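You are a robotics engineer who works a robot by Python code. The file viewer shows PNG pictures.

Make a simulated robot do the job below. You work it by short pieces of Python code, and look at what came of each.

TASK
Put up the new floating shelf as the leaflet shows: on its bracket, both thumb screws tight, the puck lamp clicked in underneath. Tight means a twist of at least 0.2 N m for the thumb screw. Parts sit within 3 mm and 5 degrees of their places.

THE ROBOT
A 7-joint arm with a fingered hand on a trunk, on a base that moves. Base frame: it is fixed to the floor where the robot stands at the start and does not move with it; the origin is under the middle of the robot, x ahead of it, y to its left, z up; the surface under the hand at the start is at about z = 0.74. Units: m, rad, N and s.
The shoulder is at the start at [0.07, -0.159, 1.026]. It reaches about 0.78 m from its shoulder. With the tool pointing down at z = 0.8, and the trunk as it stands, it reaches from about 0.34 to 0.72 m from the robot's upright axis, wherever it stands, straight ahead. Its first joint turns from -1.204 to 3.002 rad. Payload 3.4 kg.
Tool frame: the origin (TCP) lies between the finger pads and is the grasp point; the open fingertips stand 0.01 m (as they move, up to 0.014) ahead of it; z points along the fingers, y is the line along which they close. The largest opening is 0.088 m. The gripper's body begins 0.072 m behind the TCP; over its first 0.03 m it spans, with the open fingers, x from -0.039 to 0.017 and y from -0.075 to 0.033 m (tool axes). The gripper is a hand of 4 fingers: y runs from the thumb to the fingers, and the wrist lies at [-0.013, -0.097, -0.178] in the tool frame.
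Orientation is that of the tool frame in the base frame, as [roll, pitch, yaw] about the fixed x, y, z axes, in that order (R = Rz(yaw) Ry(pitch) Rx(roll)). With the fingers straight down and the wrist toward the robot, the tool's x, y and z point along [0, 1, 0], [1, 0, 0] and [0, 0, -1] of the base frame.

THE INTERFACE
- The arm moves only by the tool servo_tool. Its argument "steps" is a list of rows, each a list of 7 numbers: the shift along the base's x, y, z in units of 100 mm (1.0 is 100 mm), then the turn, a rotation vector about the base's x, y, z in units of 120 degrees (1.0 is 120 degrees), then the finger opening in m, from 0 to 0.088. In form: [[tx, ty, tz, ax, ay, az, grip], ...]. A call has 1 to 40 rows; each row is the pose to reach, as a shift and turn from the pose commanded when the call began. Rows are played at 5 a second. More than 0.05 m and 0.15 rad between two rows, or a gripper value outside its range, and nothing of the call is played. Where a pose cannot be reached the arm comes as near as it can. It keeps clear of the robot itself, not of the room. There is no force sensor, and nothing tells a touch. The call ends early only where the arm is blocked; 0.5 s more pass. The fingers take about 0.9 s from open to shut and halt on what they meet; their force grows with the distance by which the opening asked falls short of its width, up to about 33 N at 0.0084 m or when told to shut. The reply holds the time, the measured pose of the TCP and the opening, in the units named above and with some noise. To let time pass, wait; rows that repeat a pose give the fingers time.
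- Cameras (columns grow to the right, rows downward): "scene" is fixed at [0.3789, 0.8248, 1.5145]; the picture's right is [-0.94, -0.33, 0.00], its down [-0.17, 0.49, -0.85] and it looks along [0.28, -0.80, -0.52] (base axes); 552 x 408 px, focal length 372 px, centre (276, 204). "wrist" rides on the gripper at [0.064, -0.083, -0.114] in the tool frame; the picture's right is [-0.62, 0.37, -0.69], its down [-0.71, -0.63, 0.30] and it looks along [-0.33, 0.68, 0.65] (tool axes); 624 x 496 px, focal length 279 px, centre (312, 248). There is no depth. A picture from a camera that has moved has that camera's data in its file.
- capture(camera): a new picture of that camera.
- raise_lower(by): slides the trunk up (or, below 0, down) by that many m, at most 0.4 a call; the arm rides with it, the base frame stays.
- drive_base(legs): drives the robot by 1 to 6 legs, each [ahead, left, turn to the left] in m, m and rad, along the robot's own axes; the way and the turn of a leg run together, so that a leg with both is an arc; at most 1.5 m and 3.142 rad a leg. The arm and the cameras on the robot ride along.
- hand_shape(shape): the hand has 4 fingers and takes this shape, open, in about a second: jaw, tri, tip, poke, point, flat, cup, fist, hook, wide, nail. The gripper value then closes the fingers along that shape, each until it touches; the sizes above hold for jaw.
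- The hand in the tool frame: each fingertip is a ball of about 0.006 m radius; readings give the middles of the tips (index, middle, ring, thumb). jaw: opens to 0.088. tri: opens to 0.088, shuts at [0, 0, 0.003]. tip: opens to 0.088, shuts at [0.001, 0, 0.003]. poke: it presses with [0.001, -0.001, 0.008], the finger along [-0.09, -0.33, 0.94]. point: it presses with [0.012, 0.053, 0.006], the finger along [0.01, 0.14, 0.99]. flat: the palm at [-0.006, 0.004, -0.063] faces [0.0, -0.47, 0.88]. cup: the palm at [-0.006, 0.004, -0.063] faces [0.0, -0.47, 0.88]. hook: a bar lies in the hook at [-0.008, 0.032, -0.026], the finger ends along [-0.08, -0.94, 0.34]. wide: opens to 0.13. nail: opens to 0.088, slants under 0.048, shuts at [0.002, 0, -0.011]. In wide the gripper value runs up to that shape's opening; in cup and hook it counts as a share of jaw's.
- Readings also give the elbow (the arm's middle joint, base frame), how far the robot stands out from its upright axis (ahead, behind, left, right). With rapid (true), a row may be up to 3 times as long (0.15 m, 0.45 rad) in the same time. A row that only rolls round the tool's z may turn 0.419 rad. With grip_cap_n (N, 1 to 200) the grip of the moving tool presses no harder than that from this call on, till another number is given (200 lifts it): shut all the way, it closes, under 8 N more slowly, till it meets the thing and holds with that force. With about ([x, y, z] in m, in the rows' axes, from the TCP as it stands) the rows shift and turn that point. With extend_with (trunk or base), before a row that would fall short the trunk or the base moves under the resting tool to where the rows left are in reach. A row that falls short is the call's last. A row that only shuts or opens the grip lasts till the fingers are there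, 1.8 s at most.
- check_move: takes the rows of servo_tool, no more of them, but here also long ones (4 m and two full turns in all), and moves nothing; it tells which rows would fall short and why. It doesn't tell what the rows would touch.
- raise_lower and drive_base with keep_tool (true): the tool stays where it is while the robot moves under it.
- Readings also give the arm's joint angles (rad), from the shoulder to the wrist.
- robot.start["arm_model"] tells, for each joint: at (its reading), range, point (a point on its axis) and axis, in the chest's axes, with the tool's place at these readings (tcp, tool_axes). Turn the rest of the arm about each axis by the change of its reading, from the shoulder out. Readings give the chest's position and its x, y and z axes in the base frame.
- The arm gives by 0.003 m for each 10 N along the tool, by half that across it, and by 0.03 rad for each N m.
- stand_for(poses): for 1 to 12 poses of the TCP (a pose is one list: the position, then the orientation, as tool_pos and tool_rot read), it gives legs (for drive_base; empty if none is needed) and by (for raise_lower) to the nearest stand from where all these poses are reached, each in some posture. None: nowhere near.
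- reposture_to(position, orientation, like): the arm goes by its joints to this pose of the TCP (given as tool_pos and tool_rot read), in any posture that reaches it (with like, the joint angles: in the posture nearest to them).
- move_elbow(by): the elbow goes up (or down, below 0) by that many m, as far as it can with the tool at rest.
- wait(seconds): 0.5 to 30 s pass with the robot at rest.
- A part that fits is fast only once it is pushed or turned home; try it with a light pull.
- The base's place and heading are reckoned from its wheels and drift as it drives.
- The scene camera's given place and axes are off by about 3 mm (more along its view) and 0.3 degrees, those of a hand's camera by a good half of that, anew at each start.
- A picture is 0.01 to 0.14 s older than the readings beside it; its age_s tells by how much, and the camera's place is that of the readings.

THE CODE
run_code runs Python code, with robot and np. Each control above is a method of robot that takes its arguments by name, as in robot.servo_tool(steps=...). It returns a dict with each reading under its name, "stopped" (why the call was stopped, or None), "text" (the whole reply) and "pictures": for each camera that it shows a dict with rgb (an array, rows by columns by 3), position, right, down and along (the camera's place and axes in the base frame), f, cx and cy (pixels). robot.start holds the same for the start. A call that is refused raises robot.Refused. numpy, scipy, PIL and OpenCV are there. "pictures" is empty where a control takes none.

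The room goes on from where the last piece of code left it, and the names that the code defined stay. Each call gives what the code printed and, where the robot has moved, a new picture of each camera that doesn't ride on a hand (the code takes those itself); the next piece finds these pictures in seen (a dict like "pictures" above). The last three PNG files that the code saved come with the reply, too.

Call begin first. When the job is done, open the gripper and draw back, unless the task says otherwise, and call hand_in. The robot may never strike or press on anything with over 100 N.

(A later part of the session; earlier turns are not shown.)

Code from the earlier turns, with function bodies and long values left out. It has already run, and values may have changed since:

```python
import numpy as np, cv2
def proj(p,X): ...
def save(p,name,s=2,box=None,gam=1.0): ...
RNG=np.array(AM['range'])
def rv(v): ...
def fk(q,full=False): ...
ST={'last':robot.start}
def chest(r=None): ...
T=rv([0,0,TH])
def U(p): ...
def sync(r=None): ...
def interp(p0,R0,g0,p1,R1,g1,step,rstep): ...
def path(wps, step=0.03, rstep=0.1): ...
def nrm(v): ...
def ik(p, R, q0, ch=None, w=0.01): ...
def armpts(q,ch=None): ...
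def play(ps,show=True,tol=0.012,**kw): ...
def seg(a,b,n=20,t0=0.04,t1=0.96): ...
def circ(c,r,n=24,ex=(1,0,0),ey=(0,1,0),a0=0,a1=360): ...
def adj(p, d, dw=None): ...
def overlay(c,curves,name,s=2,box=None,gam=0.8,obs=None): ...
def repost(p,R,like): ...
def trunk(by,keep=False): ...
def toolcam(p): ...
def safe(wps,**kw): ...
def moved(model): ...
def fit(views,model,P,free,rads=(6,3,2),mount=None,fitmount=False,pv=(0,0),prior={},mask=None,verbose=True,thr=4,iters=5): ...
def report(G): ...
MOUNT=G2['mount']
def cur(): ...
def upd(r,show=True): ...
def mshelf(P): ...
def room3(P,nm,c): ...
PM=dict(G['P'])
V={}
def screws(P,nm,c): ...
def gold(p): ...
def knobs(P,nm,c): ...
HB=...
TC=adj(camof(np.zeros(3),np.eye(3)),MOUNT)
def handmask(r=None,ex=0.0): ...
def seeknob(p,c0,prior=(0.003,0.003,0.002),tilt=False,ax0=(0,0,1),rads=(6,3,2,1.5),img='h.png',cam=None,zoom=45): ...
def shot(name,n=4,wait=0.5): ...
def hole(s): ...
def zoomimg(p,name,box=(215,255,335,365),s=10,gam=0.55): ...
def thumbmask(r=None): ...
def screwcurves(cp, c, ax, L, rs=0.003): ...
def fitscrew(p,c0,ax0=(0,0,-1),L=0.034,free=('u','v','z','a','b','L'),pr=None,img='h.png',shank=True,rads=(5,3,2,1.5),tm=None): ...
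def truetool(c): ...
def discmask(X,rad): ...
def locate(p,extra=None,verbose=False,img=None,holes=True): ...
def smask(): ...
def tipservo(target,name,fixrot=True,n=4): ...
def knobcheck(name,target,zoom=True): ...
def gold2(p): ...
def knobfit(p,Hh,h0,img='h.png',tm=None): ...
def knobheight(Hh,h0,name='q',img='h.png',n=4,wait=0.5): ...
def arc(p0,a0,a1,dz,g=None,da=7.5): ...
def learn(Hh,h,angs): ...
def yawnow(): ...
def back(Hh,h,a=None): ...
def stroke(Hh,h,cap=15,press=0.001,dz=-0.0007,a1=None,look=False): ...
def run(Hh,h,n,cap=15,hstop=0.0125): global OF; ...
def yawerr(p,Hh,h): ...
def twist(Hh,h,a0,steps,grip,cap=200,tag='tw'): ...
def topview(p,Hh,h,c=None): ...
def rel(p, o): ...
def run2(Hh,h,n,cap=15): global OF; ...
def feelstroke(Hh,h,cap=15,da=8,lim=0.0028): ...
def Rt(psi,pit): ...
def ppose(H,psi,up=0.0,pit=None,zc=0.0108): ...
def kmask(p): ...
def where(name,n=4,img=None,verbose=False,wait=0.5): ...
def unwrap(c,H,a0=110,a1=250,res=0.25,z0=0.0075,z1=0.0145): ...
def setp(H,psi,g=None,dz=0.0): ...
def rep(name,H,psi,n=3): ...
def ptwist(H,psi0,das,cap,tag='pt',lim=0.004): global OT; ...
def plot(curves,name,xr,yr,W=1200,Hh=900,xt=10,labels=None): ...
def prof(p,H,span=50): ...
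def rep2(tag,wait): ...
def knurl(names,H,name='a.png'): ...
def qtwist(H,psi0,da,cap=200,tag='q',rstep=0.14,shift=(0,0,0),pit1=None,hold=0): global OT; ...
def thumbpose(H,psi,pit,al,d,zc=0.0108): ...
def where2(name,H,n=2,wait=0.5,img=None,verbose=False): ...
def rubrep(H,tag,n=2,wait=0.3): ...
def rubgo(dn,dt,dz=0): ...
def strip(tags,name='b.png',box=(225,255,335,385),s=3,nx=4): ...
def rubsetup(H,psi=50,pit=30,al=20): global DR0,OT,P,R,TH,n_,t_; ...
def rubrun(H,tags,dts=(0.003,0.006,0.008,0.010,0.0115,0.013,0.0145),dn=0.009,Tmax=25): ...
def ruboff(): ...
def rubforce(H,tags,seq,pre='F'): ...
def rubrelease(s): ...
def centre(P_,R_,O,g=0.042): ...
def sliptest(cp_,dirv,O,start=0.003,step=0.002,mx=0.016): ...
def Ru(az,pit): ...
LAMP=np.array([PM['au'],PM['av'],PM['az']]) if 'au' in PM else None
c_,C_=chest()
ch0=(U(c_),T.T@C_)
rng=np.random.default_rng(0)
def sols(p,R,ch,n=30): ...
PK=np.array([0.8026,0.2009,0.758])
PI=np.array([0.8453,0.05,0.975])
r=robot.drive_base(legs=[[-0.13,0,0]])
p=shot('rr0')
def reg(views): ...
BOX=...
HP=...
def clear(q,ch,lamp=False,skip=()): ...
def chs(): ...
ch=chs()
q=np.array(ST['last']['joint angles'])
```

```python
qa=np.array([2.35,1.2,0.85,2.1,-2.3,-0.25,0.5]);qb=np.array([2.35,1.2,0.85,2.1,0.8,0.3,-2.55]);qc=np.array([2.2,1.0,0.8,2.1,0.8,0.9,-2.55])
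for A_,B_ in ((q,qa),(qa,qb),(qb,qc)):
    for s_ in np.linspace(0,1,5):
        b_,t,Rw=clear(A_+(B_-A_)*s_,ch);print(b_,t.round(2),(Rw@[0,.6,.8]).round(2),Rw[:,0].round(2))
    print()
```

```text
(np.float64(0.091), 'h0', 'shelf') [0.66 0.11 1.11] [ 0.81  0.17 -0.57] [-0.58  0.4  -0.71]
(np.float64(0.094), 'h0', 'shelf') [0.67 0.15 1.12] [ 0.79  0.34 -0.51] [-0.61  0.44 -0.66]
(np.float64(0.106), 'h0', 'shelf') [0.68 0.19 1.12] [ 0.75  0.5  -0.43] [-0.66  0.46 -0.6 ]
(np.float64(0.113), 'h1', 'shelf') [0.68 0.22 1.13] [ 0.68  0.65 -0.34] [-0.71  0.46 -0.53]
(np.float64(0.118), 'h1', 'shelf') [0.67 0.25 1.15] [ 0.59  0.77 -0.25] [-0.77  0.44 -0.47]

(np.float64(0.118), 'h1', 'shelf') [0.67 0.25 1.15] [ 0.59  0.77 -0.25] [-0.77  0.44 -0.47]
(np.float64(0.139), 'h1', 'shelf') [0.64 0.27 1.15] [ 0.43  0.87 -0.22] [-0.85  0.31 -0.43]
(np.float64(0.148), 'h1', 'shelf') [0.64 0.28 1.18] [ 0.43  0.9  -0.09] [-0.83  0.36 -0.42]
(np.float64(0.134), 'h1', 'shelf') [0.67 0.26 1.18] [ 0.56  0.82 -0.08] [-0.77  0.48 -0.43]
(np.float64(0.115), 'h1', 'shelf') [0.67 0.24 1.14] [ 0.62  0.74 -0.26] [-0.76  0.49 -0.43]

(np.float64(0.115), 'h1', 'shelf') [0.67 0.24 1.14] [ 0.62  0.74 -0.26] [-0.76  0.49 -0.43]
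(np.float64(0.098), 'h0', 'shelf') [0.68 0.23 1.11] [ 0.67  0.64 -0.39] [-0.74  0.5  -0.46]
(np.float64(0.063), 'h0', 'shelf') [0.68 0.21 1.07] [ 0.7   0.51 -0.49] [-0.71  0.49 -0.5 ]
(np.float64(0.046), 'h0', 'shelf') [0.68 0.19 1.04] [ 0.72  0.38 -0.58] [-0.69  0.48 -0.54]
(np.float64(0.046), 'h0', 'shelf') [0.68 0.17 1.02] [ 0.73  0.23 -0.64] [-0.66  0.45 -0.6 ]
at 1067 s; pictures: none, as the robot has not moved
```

```python
_,t,Rw=clear(qa,ch);repost(t,Rw,qa)
_,t,Rw=clear(qb,ch);repost(t,Rw,qb)
q=np.array(ST['last']['joint angles']);ch=chs()
def simclear(wps,q,ch,lamp=False,skip=()):
    p0,R0=wps[0]
    for p1,R1 in wps[1:]:
        em=0;best=(9,)
        for p_,R_,_ in interp(np.array(p0),R0,0,np.array(p1),R1,0,0.03,0.15):
            q,e1,e2=ik(p_,R_,q,ch,w=0.01);em=max(em,e1+e2*0.2);best=min(best,clear(q,ch,lamp,skip)[0])
        A=armpts(q,ch);print(np.round(p1,3),q.round(2),round(em,4),best,'el',A[3].round(2));p0,R0=p1,R1
    return q
RP=Rt(58,50)
wps=[cur(),((0.66,0.16,1.06),RP),((0.675,0.15,0.93),RP),((0.74,0.18,0.83),RP),(PK+[0,0,0.04],RP),(PK,RP)]
for zc in (ch[0][2],1.08): simclear(wps,q,(np.r_[ch[0][:2],zc],ch[1]));print()
```

```text
t 1068.6 stop None pos [0.6686 0.247  1.1476] err [0.1 1.3 1.1] rerr [-0.1  0.1  0. ] open 0.0597 q [ 2.33  1.22  0.88  2.1  -2.23 -0.26  0.42]
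t 1072.6 stop None pos [0.6753 0.2394 1.1437] err [ 1.4 -0.1  0.2] rerr [0.1 0.1 0. ] open 0.0597 q [ 2.43  1.19  0.75  2.1   0.75  0.27 -2.48]
[0.66 0.16 1.06] [ 2.53  0.99  0.56  2.22  0.86  0.86 -2.56] 0.0 (np.float64(0.069), 'h0', 'shelf') el [ 0.41 -0.12  1.31]
[0.675 0.15  0.93 ] [ 2.08  0.97  0.59  2.1   0.35  0.82 -2.24] 0.0 (np.float64(0.059), 'h0', 'shelf') el [ 0.45 -0.1   1.24]
[0.74 0.18 0.83] [ 1.66  0.7   0.72  1.6   0.18  0.66 -2.03] 0.0 (np.float64(0.039), 'h2', 'leaf4') el [ 0.49 -0.03  1.18]
[0.803 0.201 0.798] [ 1.5   0.49  0.75  1.14  0.26  0.43 -2.03] 0.0 (np.float64(0.018), 'h2', 'leaf2') el [0.5  0.03 1.14]
[0.803 0.201 0.758] [ 1.35  0.44  0.81  0.97  0.16  0.39 -1.97] 0.0 (np.float64(0.007), 'h0', 'table') el [0.5  0.04 1.11]

[0.66 0.16 1.06] [ 2.91  0.79  0.42  2.12  1.36  0.74 -2.82] 0.0009 (np.float64(0.069), 'h0', 'shelf') el [ 0.36 -0.1   1.27]
[0.675 0.15  0.93 ] [ 2.53  0.91  0.41  2.17  0.74  0.74 -2.42] 0.0 (np.float64(0.059), 'h0', 'shelf') el [ 0.42 -0.11  1.21]
[0.74 0.18 0.83] [ 2.03  0.74  0.58  1.79  0.47  0.64 -2.2 ] 0.0 (np.float64(0.039), 'h2', 'leaf4') el [ 0.48 -0.04  1.16]
[0.803 0.201 0.798] [ 1.84  0.55  0.62  1.4   0.55  0.46 -2.21] 0.0 (np.float64(0.018), 'h2', 'leaf2') el [0.5  0.01 1.12]
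[0.803 0.201 0.758] [ 1.71  0.54  0.68  1.32  0.43  0.46 -2.14] 0.0 (np.float64(0.007), 'h0', 'table') el [0.5  0.02 1.09]
at 1073 s; pictures: scene
```

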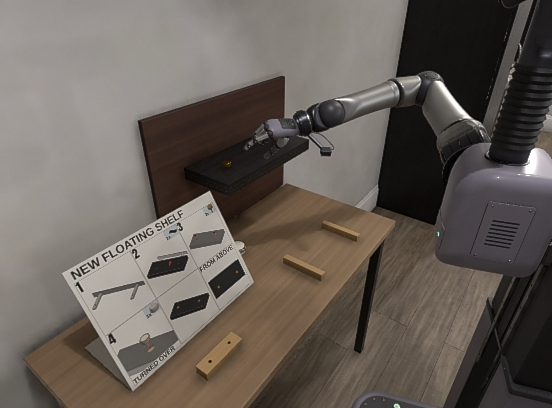

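```python
safe([((0.66,0.16,1.06),RP,0.08),((0.675,0.15,0.93),RP),((0.72,0.165,0.86),RP)])
trunk(1.06-chs()[0][2],True)
p=shot('la0',n=6);save(p,'a.png',2,None,0.8)
safe([((0.775,0.185,0.815),RP),(PK+[0,0,0.035],RP)],step=0.02)
p=shot('la1',n=8);save(p,'b.png',2,None,0.8)
uv=proj(adj(p,MOUNT),LAMP-[0,0,0.012]);save(p,'c.png',7,(int(uv[0])-80,int(uv[1])-80,int(uv[0])+80,int(uv[1])+80),0.9);print(ST['last']['fingertips'])
```

```text
t 1076.2 stop None pos [0.7185 0.1668 0.8591] err [-1.5  1.8 -0.9] rerr [ 0.2 -0.1 -0.1] open 0.0798 q [ 1.78  0.81  0.68  1.79  0.2   0.72 -2.08]
t 1078.7 stop None pos [0.7197 0.1681 0.8604] err [-0.3  3.1  0.4] rerr [ 0.2 -0.   0. ] open 0.0798 q [ 2.22  0.86  0.56  1.96  0.61  0.69 -2.37]
chest [0.1074 0.1757 1.0578]
t 1081.7 stop None pos [0.8029 0.2017 0.7921] err [ 0.3  0.8 -0.9] rerr [ 0.2 -0.2 -0. ] open 0.0798 q [ 1.88  0.59  0.64  1.44  0.61  0.47 -2.3 ]
[[-0.0001, 0.0465, 0.0025], [-0.0073, -0.0028, -0.0387], [-0.0214, -0.0057, -0.0466], [0.0007, -0.0475, 0.002]]
at 1082 s; pictures: scene, a.png, b.png, c.png
```

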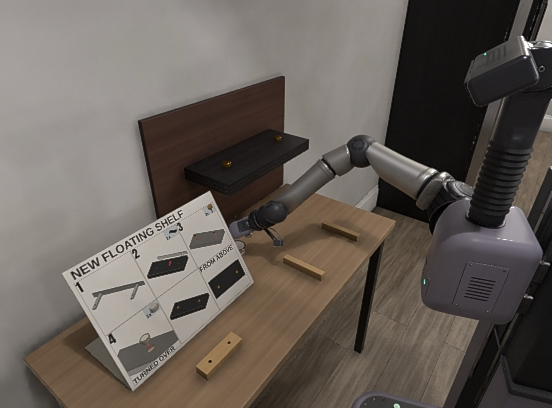

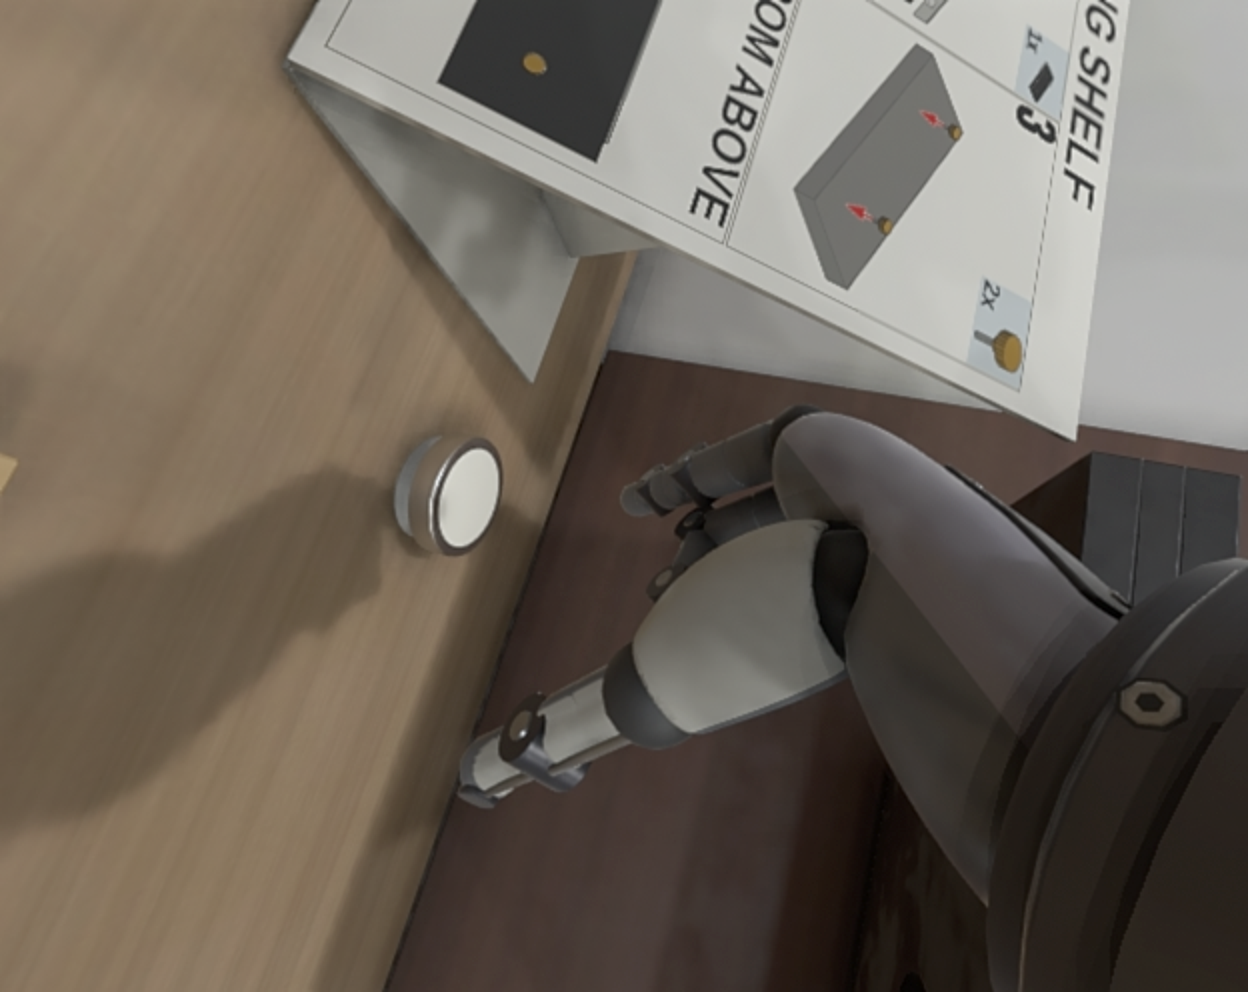

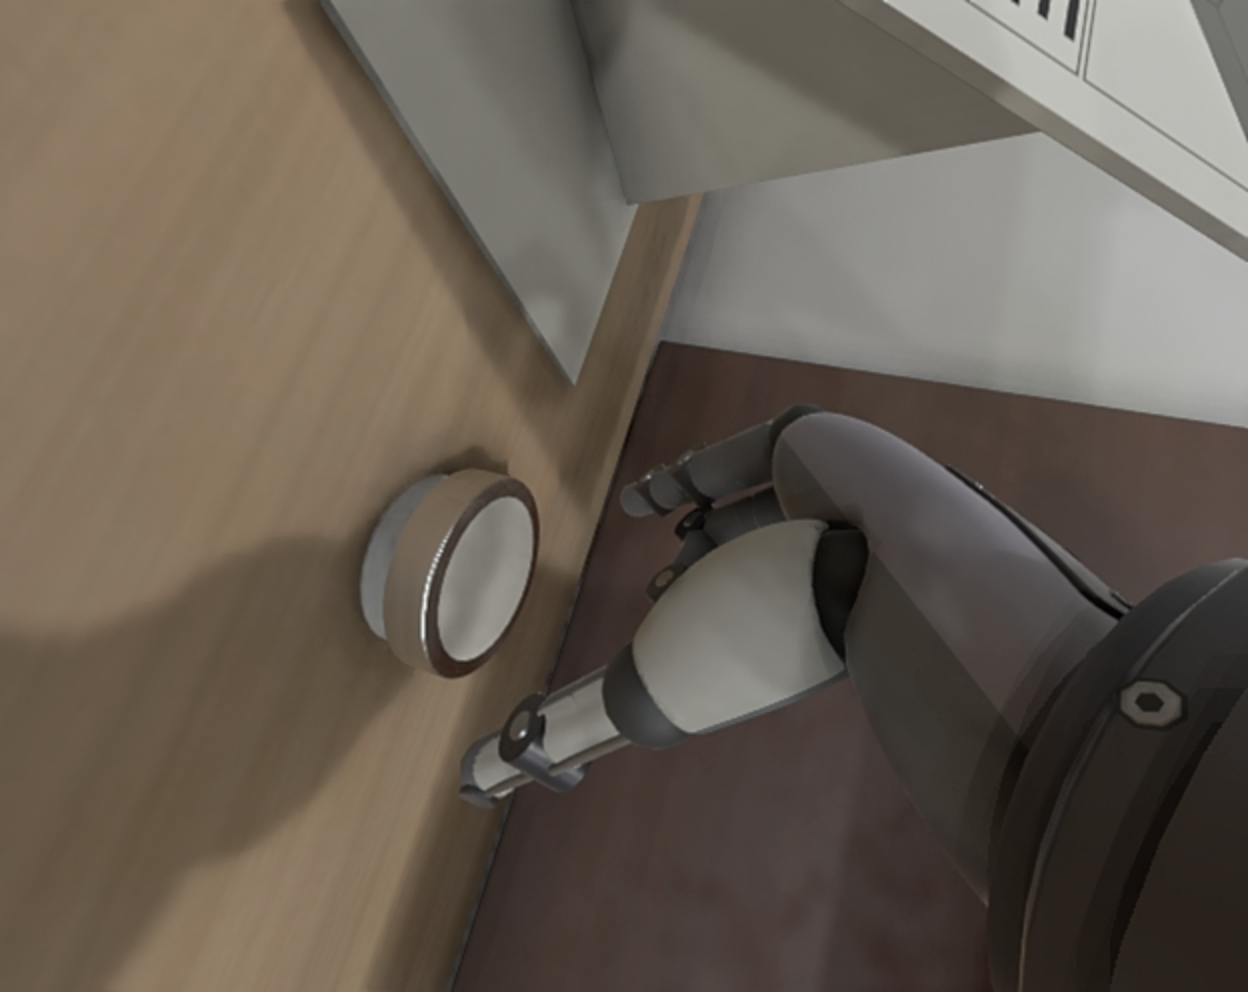

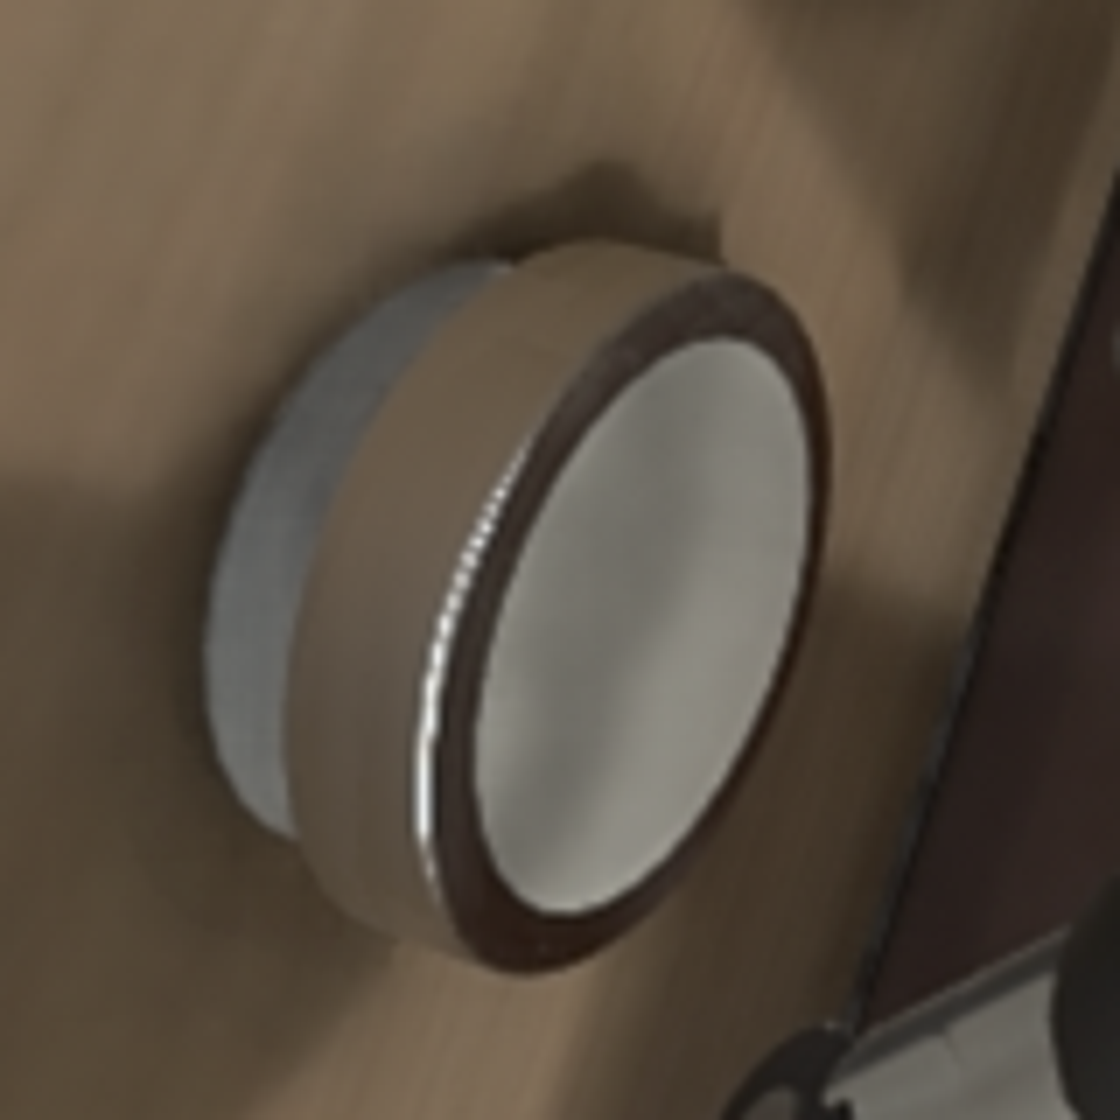

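```python
def lampcurves(cp,o,ax,D,n=20,which=None):
    # o: centre of the lens face, ax: outward normal of the lens
    d=cp-o;ex=nrm(d-ax*(d@ax));ey=np.cross(ax,ex);M={}
    if d@ax>0.005:
        M['lens']=circ(o,D['rl'],n+8,ex,ey,-180,180)
        M['far']=circ(o-ax*D['zb'],D['rh'],n,ex,ey,100,260)
    M['sh']=circ(o-ax*D['zs'],D['rh'],n,ex,ey,-72,72)
    M['pl']=circ(o-ax*D['zp'],D['rp'],n,ex,ey,-66,66)
    s_=D['rh']/np.linalg.norm(d-ax*(d@ax))
    for k,sg in (('e1',1),('e2',-1)):
        e=D['rh']*(ex*s_+sg*ey*np.sqrt(1-s_*s_));M[k]=seg(o+e-ax*0.003,o+e-ax*(D['zs']-0.001),4,0,1)
    return M if which is None else {k:v for k,v in M.items() if k in which}
Q=dict(PM);Q.update(rl=0.0236,rh=0.029,zb=0.0015,zs=0.0135,zp=0.0243,rp=0.025)
def ml(P,nm,c):
    M=room3(P,nm,c);M.pop('shL',0);M.pop('shR',0);Dd=dict(P);Dd['zp']=P['az']-0.7407
    M.update({'L'+k:v for k,v in lampcurves(c['position'],np.array([P['au'],P['av'],P['az']]),np.array([0,0,1.]),Dd).items()});return M
vs={}
for n in ('la0','la1','rr0'): q_=dict(V[n]);q_['mask']=V[n]['hm'];vs[n]=q_
G=fit(vs,ml,Q,['au','av','az','rl','rh','zb','zs','rp'],rads=(4,3,2,1.5),pv=(1.0,1.5),thr=2.5);report(G);print(np.round(G['DW'],1))
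uv=proj(G['cams']['la1'],LAMP-[0,0,0.012]);overlay(G['cams']['la1'],ml(G['P'],'la1',V['la1']),'c.png',8,(int(uv[0])-65,int(uv[1])-65,int(uv[0])+65,int(uv[1])+65),0.9,G['obs']['la1'])
```

```text
n 428 med 0.129 in<.7 0.9 au=802.9(0.2) av=201.0(0.1) az=763.2(0.1) rl=23.7(0.0) rh=29.0(0.1) zb=2.9(0.1) zs=12.1(0.1) rp=25.0(0.1)
la0 pL:12/0.2 lT:8/0.5 sFP:2/-1.7 sFT:2/-0.3 sFL:4/-0.0 sBP:1/-1.6 sLP:4/1.0 skN:2/-1.0 skF:2/-0.2 Llens:28/-0.1 Lfar:18/0.1 Lsh:17/-0.0 Lpl:20/0.1 Le1:4/-0.1 Le2:2/0.5
la1 pL:10/0.0 Llens:28/0.1 Lfar:14/-0.2 Lsh:19/-0.0 Lpl:20/-0.1 Le1:4/0.1 Le2:4/-0.2
rr0 pL:16/0.0 pR:3/-0.1 pT:7/-0.0 tR:1/0.4 lT:8/0.2 sFP:34/-0.1 sFT:28/0.2 sFL:3/0.0 sBT:14/0.1 sRT:2/-0.2 sLT:14/0.1 Llens:28/-0.1 Lfar:5/0.0 Lsh:13/-0.0 Lpl:20/-0.0 Le1:3/-0.1 Le2:4/0.6
[[ 0.4  0.3  0.1  2.5 -0.8 -0.1]
 [ 0.8  2.  -0.3 -0.   0.2  0.7]
 [-0.8  0.1 -0.4  0.6 -1.1  0.1]]
at 1082 s; pictures: c.png
```

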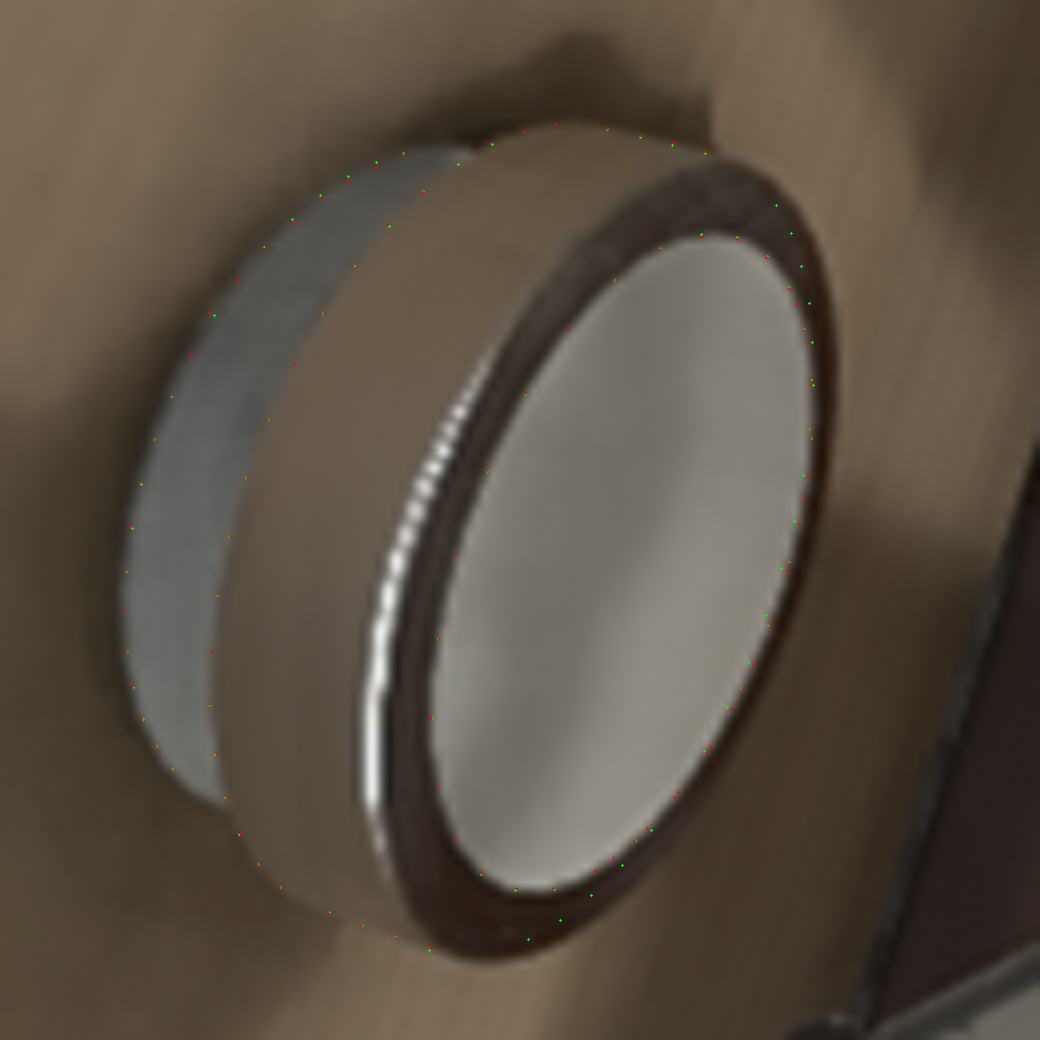

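```python
Q=dict(G['P']);Q.update(zb=0.0005,zp=0.0225,az=0.7645)
def ml(P,nm,c):
    M=room3(P,nm,c);M.pop('shL',0);M.pop('shR',0)
    if nm!='rr0':
        for k in list(M):
            if k[0]=='s' and nm=='la1': M.pop(k)
    M.update({'L'+k:v for k,v in lampcurves(c['position'],np.array([P['au'],P['av'],P['az']]),np.array([0,0,1.]),P).items()});return M
G=fit(vs,ml,Q,['au','av','az','rl','rh','zb','zs','rp','zp'],rads=(2,1.5,1.2),pv=(1.0,1.5),thr=2.5);report(G);print(np.round(G['DW'],1))
overlay(G['cams']['la1'],ml(G['P'],'la1',V['la1']),'c.png',8,(int(uv[0])-65,int(uv[1])-65,int(uv[0])+65,int(uv[1])+65),0.9,G['obs']['la1'])
overlay(G['cams']['la0'],ml(G['P'],'la0',V['la0']),'b.png',2,None,0.7,G['obs']['la0'])
```

```text
n 435 med 0.119 in<.7 0.96 au=802.0(0.5) av=200.9(0.1) az=764.5(0.5) rl=23.6(0.1) rh=28.8(0.1) zb=0.7(0.1) zs=12.1(0.1) rp=24.9(0.1) zp=22.3(0.2)
la0 pL:13/0.1 lT:8/0.4 sFT:2/-0.5 sFL:4/-0.0 sLP:4/1.2 skN:2/-0.3 skF:2/-0.4 Llens:28/-0.1 Lfar:9/0.1 Lsh:17/0.0 Lpl:20/0.1 Le1:4/-0.1 Le2:2/0.5
la1 pL:10/0.0 Llens:28/0.1 Lfar:15/-0.0 Lsh:19/-0.0 Lpl:20/-0.1 Le1:4/0.1 Le2:4/-0.3
rr0 pL:16/0.0 pR:3/-0.1 pT:7/-0.1 tR:1/0.4 lT:8/0.2 sFP:34/-0.1 sFT:28/0.2 sFL:3/0.1 sBT:14/0.1 sRT:2/-0.2 sLT:14/0.1 Llens:28/-0.1 Lfar:20/0.0 Lsh:15/0.0 Lpl:20/-0.0 Le1:3/0.2 Le2:4/0.5
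[[ 0.9  0.4  0.7  1.6 -0.2  0.1]
 [ 0.6  1.8  0.5 -0.1 -0.2  0.9]
 [-0.7  0.3 -0.4  0.6 -1.1 -0.1]]
at 1082 s; pictures: c.png, b.png
```

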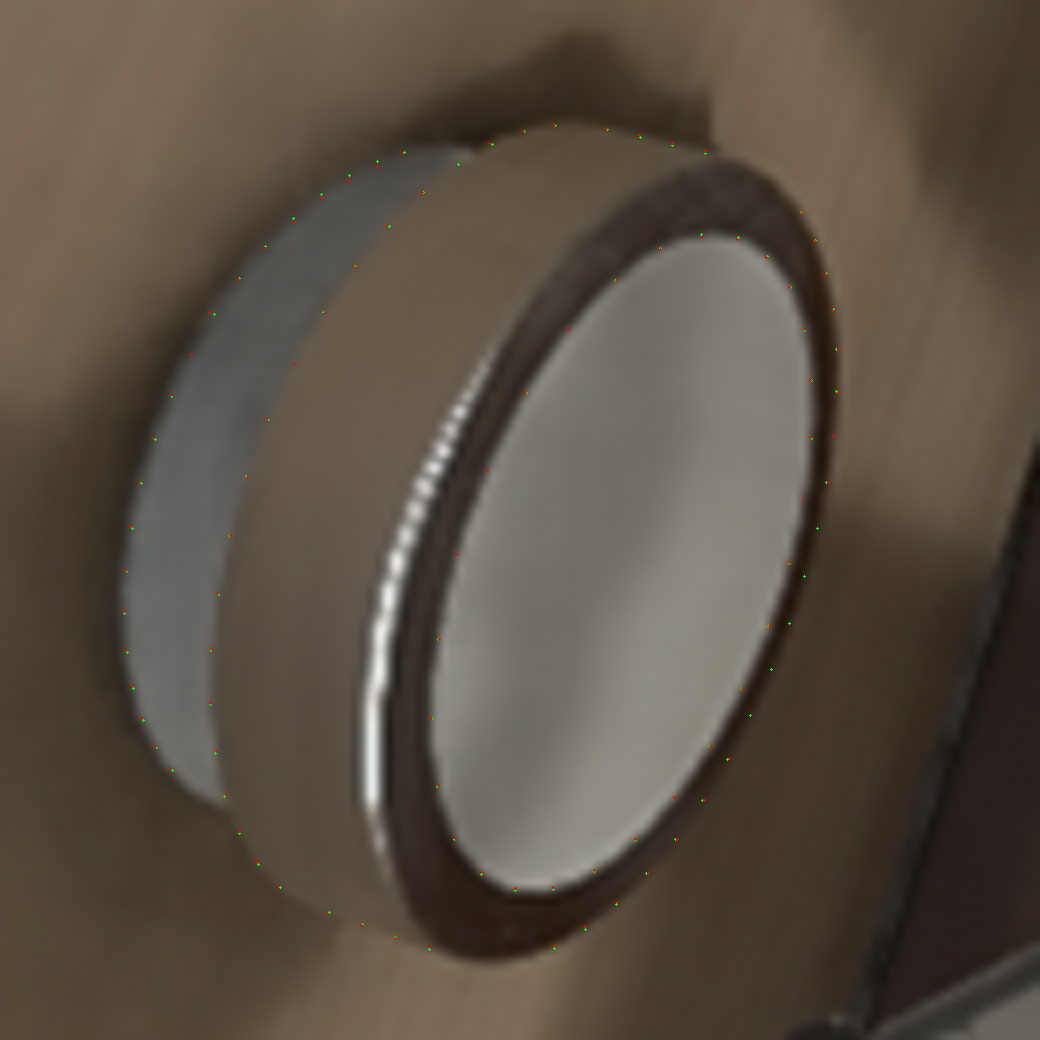

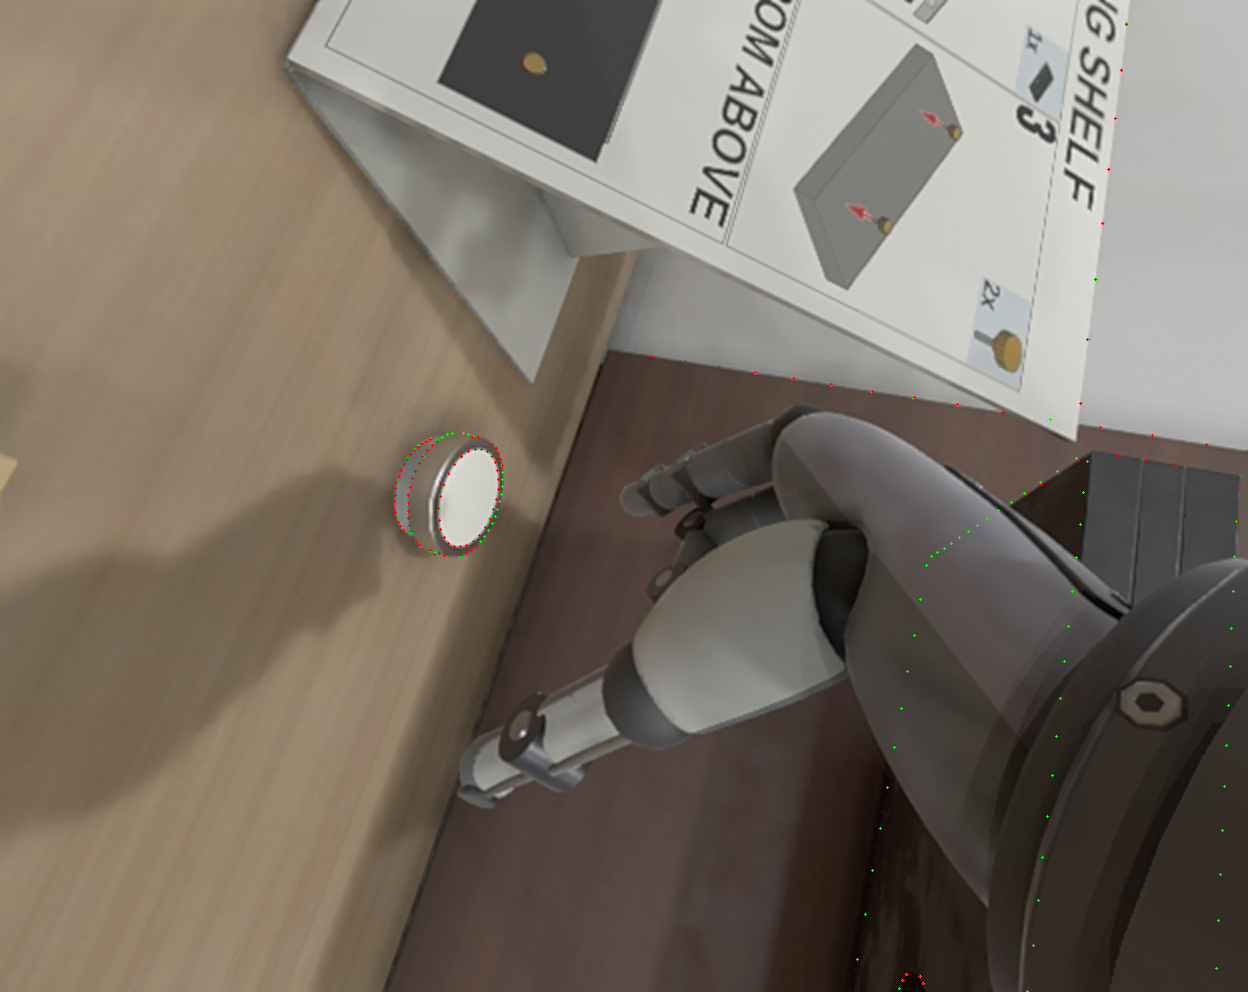

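```python
LD=dict(rl=0.02365,rh=0.0289,zb=0.0007,zs=0.0121,rp=0.02495,zp=0.0223)
def tipmask(r=None):
    r=r or ST['last'];ft=np.array(r['fingertips']);m=HB.astype(np.uint8).copy()
    for tip,base,r0,r1 in((ft[0],[.010,.040,-.03],.0068,.009),(ft[1],[-.009,.035,-.03],.0068,.009),(ft[3],[0,-.035,-.04],.0078,.011)):
        for s_ in np.linspace(0,1,14):
            X=tip+(np.array(base)-tip)*s_;d=(X-TC['position'])@TC['along'];uv=proj(TC,X)
            cv2.circle(m,(int(uv[0]),int(uv[1])),int(np.ceil(279*(r0+(r1-r0)*min(1,2*s_))/d))+1,1,-1)
    return m>0
def seelamp(p,o0,ax0,tilt=True,img='h.png',rads=(5,3,2,1.5),which=None,pr=0.004,quiet=False,mask=None):
    c=toolcam(p);c['mask']=tipmask() if mask is None else mask
    def get(P): return np.array(o0)+[P['u'],P['v'],P['z']],rv([P['a'],P['b'],P['c']])@nrm(ax0)
    def m(P,nm,cam): return lampcurves(cam['position'],*get(P),LD,which=which)
    G=fit({'c':c},m,dict(u=0.,v=0.,z=0.,a=0.,b=0.,c=0.),['u','v','z']+(['a','b','c'] if tilt else []),rads=rads,mount=np.zeros(6),thr=2.5,prior=dict(u=pr,v=pr,z=pr,a=.08,b=.08,c=.08),verbose=not quiet)
    o,ax=get(G['P'])
    if not quiet: report(G)
    if img:
        uv=proj(c,o-ax*0.012);overlay(c,m(G['P'],'c',c),img,6,(int(uv[0])-90,int(uv[1])-90,int(uv[0])+90,int(uv[1])+90),0.8,G['obs']['c'])
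    print('lamp in tool',np.round(o*1e3,1),'axis',ax.round(3),'pitch %.1f roll %.1f'%(np.degrees(np.arctan2(-ax[2],-ax[0])),np.degrees(np.arcsin(ax[1]))));return o,ax
LAMP=np.array([0.8022,0.2009,0.7646])
GP=np.array([0.0,0.0005,0.003])   # pinch centre in the tool frame
def lamperr(p,tilt=False):
    t,Rr=p['tool'];o,ax=seelamp(p,(LAMP-t)@Rr,np.array([0,0,1.])@Rr,tilt=tilt);e=Rr@(o-ax*0.0045-GP);print('to go',np.round(e*1e3,1));return e,o,ax
e,o,ax=lamperr(V['la1'])
safe([(cur()[0]+e+[0,0,0.008],RP)],step=0.008)
p=shot('la2');e,o,ax=lamperr(p)
safe([(cur()[0]+e,RP)],step=0.004)
p=shot('la3');e,o,ax=lamperr(p)
```

```text
n 87 med 0.157 in<.7 0.99 u=0.1(0.0) v=-2.0(0.1) z=1.0(0.1)
c lens:28/0.1 far:12/0.0 sh:20/0.1 pl:20/-0.2 e1:4/0.1 e2:3/-0.2
lamp in tool [19.  -2.8 20.7] axis [-0.641  0.004 -0.768] pitch 50.1 roll 0.2
to go [ -4.4  -0.9 -30.3]
t 1083.4 stop None pos [0.8001 0.2012 0.7692] err [ 1.9  1.2 -1.5] rerr [ 0.3 -0.1 -0.1] open 0.0798 q [ 1.82  0.6   0.67  1.43  0.51  0.49 -2.23]
n 85 med 0.147 in<.7 0.78 u=-0.7(0.1) v=-0.3(0.1) z=0.2(0.1)
c lens:28/0.0 far:12/1.2 sh:18/0.1 pl:20/-0.8 e1:3/-0.0 e2:4/0.0
lamp in tool [1.8 0.8 5.5] axis [-0.642  0.004 -0.766] pitch 50.0 roll 0.2
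to go [ 0.4  0.1 -7.6]
t 1084.8 stop None pos [0.7983 0.2013 0.7638] err [-0.3  1.2  0.7] rerr [ 0.1 -0.1  0. ] open 0.0798 q [ 1.78  0.6   0.69  1.41  0.5   0.49 -2.24]
n 74 med 0.205 in<.7 0.72 u=1.0(0.1) v=-0.4(0.1) z=0.3(0.2)
c lens:22/0.0 far:12/1.0 sh:16/0.2 pl:19/-0.9 e1:1/-0.0 e2:4/-0.0
lamp in tool [-2.   0.7  0.6] axis [-0.642  0.004 -0.767] pitch 50.1 roll 0.2
to go [ 0.1  0.2 -1.3]
at 1085 s; pictures: scene, h.png
```

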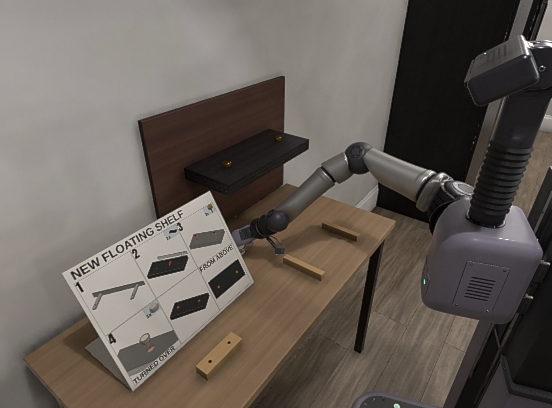

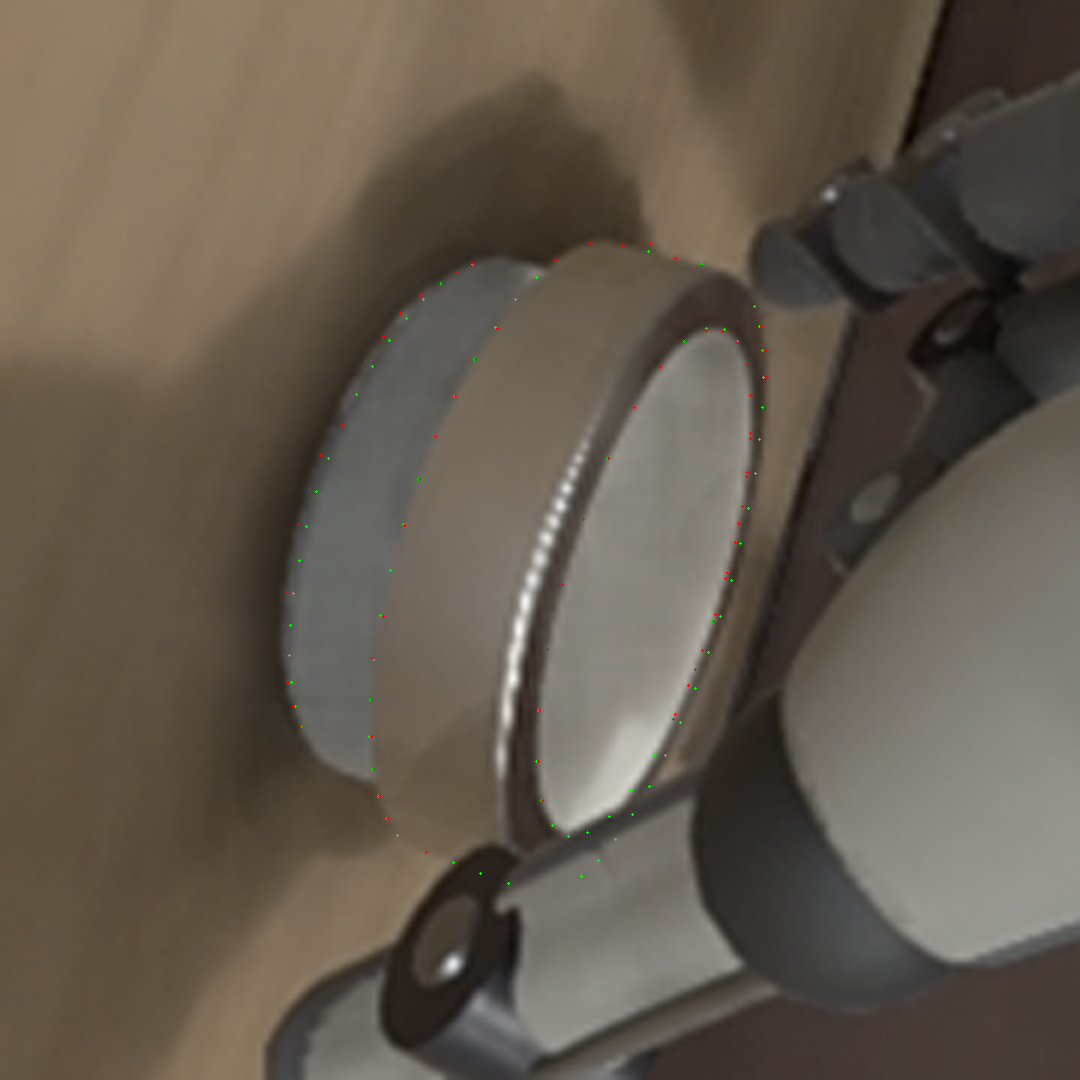

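```python
for k in range(4):
    safe([(cur()[0]+0.8*e,RP,0.07)],step=0.004)
    p=shot('la4');e,o,ax=lamperr(p)
    if abs(e[2])<0.0005 and np.linalg.norm(e)<0.001: break
play(path([(None,None,0.0)]),grip_cap_n=15);print(ST['last']['fingertips'])
p=shot('la5');o,ax=seelamp(p,o,ax,img='a.png')
safe([(cur()[0]+[0,0,0.012],RP)],step=0.003)
p=shot('la6');o,ax=seelamp(p,o,ax);print(ST['last']['fingertips'])
```

```text
t 1086.1 stop None pos [0.7981 0.2007 0.7615] err [-0.5  0.5 -0.5] rerr [ 0.3  0.  -0.1] open 0.0704 q [ 1.78  0.6   0.7   1.41  0.49  0.49 -2.24]
n 59 med 0.217 in<.7 0.68 u=0.4(0.1) v=-3.5(0.2) z=-0.7(0.2)
c lens:14/0.1 far:8/1.0 sh:15/0.2 pl:19/-0.8 e2:3/-0.1
lamp in tool [-3.1 -0.8 -1.1] axis [-0.642  0.003 -0.766] pitch 50.0 roll 0.2
to go [-0.9 -1.   0.6]
t 1087.3 stop None pos [0.7964 0.1993 0.7616] err [-1.5 -0.1 -0.9] rerr [ 0.2 -0.2 -0. ] open 0.0715 q [ 1.78  0.61  0.7   1.42  0.48  0.5  -2.23]
n 70 med 0.166 in<.7 0.69 u=0.1(0.1) v=-1.8(0.1) z=-0.4(0.2)
c lens:18/-0.0 far:10/1.0 sh:19/0.1 pl:20/-1.0 e2:3/-0.0
lamp in tool [-3.6  1.2  0. ] axis [-0.642  0.005 -0.767] pitch 50.1 roll 0.3
to go [1.1 0.2 0.1]
t 1088.1 stop None pos [0.7967 0.1995 0.7616] err [-2.1 -0.1 -1. ] rerr [ 0.2 -0.1 -0.1] open 0.072 q [ 1.78  0.61  0.7   1.42  0.48  0.5  -2.23]
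n 69 med 0.141 in<.7 0.71 u=-0.4(0.1) v=-2.9(0.1) z=-1.0(0.2)
c lens:19/0.0 far:10/1.0 sh:18/0.1 pl:19/-0.7 e2:3/-0.1
lamp in tool [-2.9  0.4  0.3] axis [-0.642  0.003 -0.767] pitch 50.1 roll 0.2
to go [ 0.4 -0.4 -0.6]
t 1089.2 stop None pos [0.798  0.1999 0.762 ] err [-1.1  0.6 -0.1] rerr [ 0.3  0.  -0.1] open 0.072 q [ 1.78  0.6   0.69  1.42  0.49  0.5  -2.23]
n 70 med 0.221 in<.7 0.71 u=1.9(0.1) v=-3.0(0.1) z=-0.7(0.2)
c lens:19/0.0 far:9/1.0 sh:20/0.2 pl:19/-1.1 e2:3/-0.1
lamp in tool [-3.3 -0.2 -0.5] axis [-0.641  0.004 -0.768] pitch 50.1 roll 0.3
to go [-0.1 -0.7  0.3]
t 1091.2 stop None pos [0.7982 0.2001 0.762 ] err [-0.9  0.8 -0.1] rerr [ 0.4 -0.2 -0.1] open 0.0519 q [ 1.78  0.6   0.7   1.41  0.49  0.5  -2.23]
[[0.0003, 0.0301, 0.0023], [-0.0074, -0.0021, -0.043], [-0.0209, -0.0058, -0.0497], [0.0003, -0.0332, 0.0036]]
n 61 med 0.258 in<.7 0.75 u=0.3(0.1) v=-1.1(0.2) z=0.1(0.2) a=8.1(51.6) b=9.4(2.7) c=-6.7(61.2)
c lens:13/-0.3 far:8/0.2 sh:17/0.1 pl:20/-0.5 e2:3/-0.1
lamp in tool [-3.  -1.2 -0.4] axis [-0.648  0.015 -0.762] pitch 49.6 roll 0.9
t 1092.9 stop None pos [0.7984 0.2011 0.7751] err [-0.7  1.8  1. ] rerr [ 0.1 -0.1  0. ] open 0.0508 q [ 1.82  0.6   0.67  1.44  0.53  0.49 -2.25]
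n 59 med 0.246 in<.7 0.76 u=0.3(0.1) v=-0.1(0.2) z=0.1(0.2) a=-5.8(52.0) b=4.5(2.8) c=5.0(60.9)
c lens:12/-0.5 far:8/0.2 sh:16/0.2 pl:20/-0.2 e2:3/-0.1
lamp in tool [-2.7 -1.3 -0.2] axis [-0.651  0.007 -0.759] pitch 49.4 roll 0.4
[[0.0003, 0.0301, 0.0023], [-0.0066, -0.0017, -0.0486], [-0.0218, -0.0037, -0.0548], [0.0005, -0.0331, 0.0027]]
at 1093 s; pictures: scene, a.png, h.png
```

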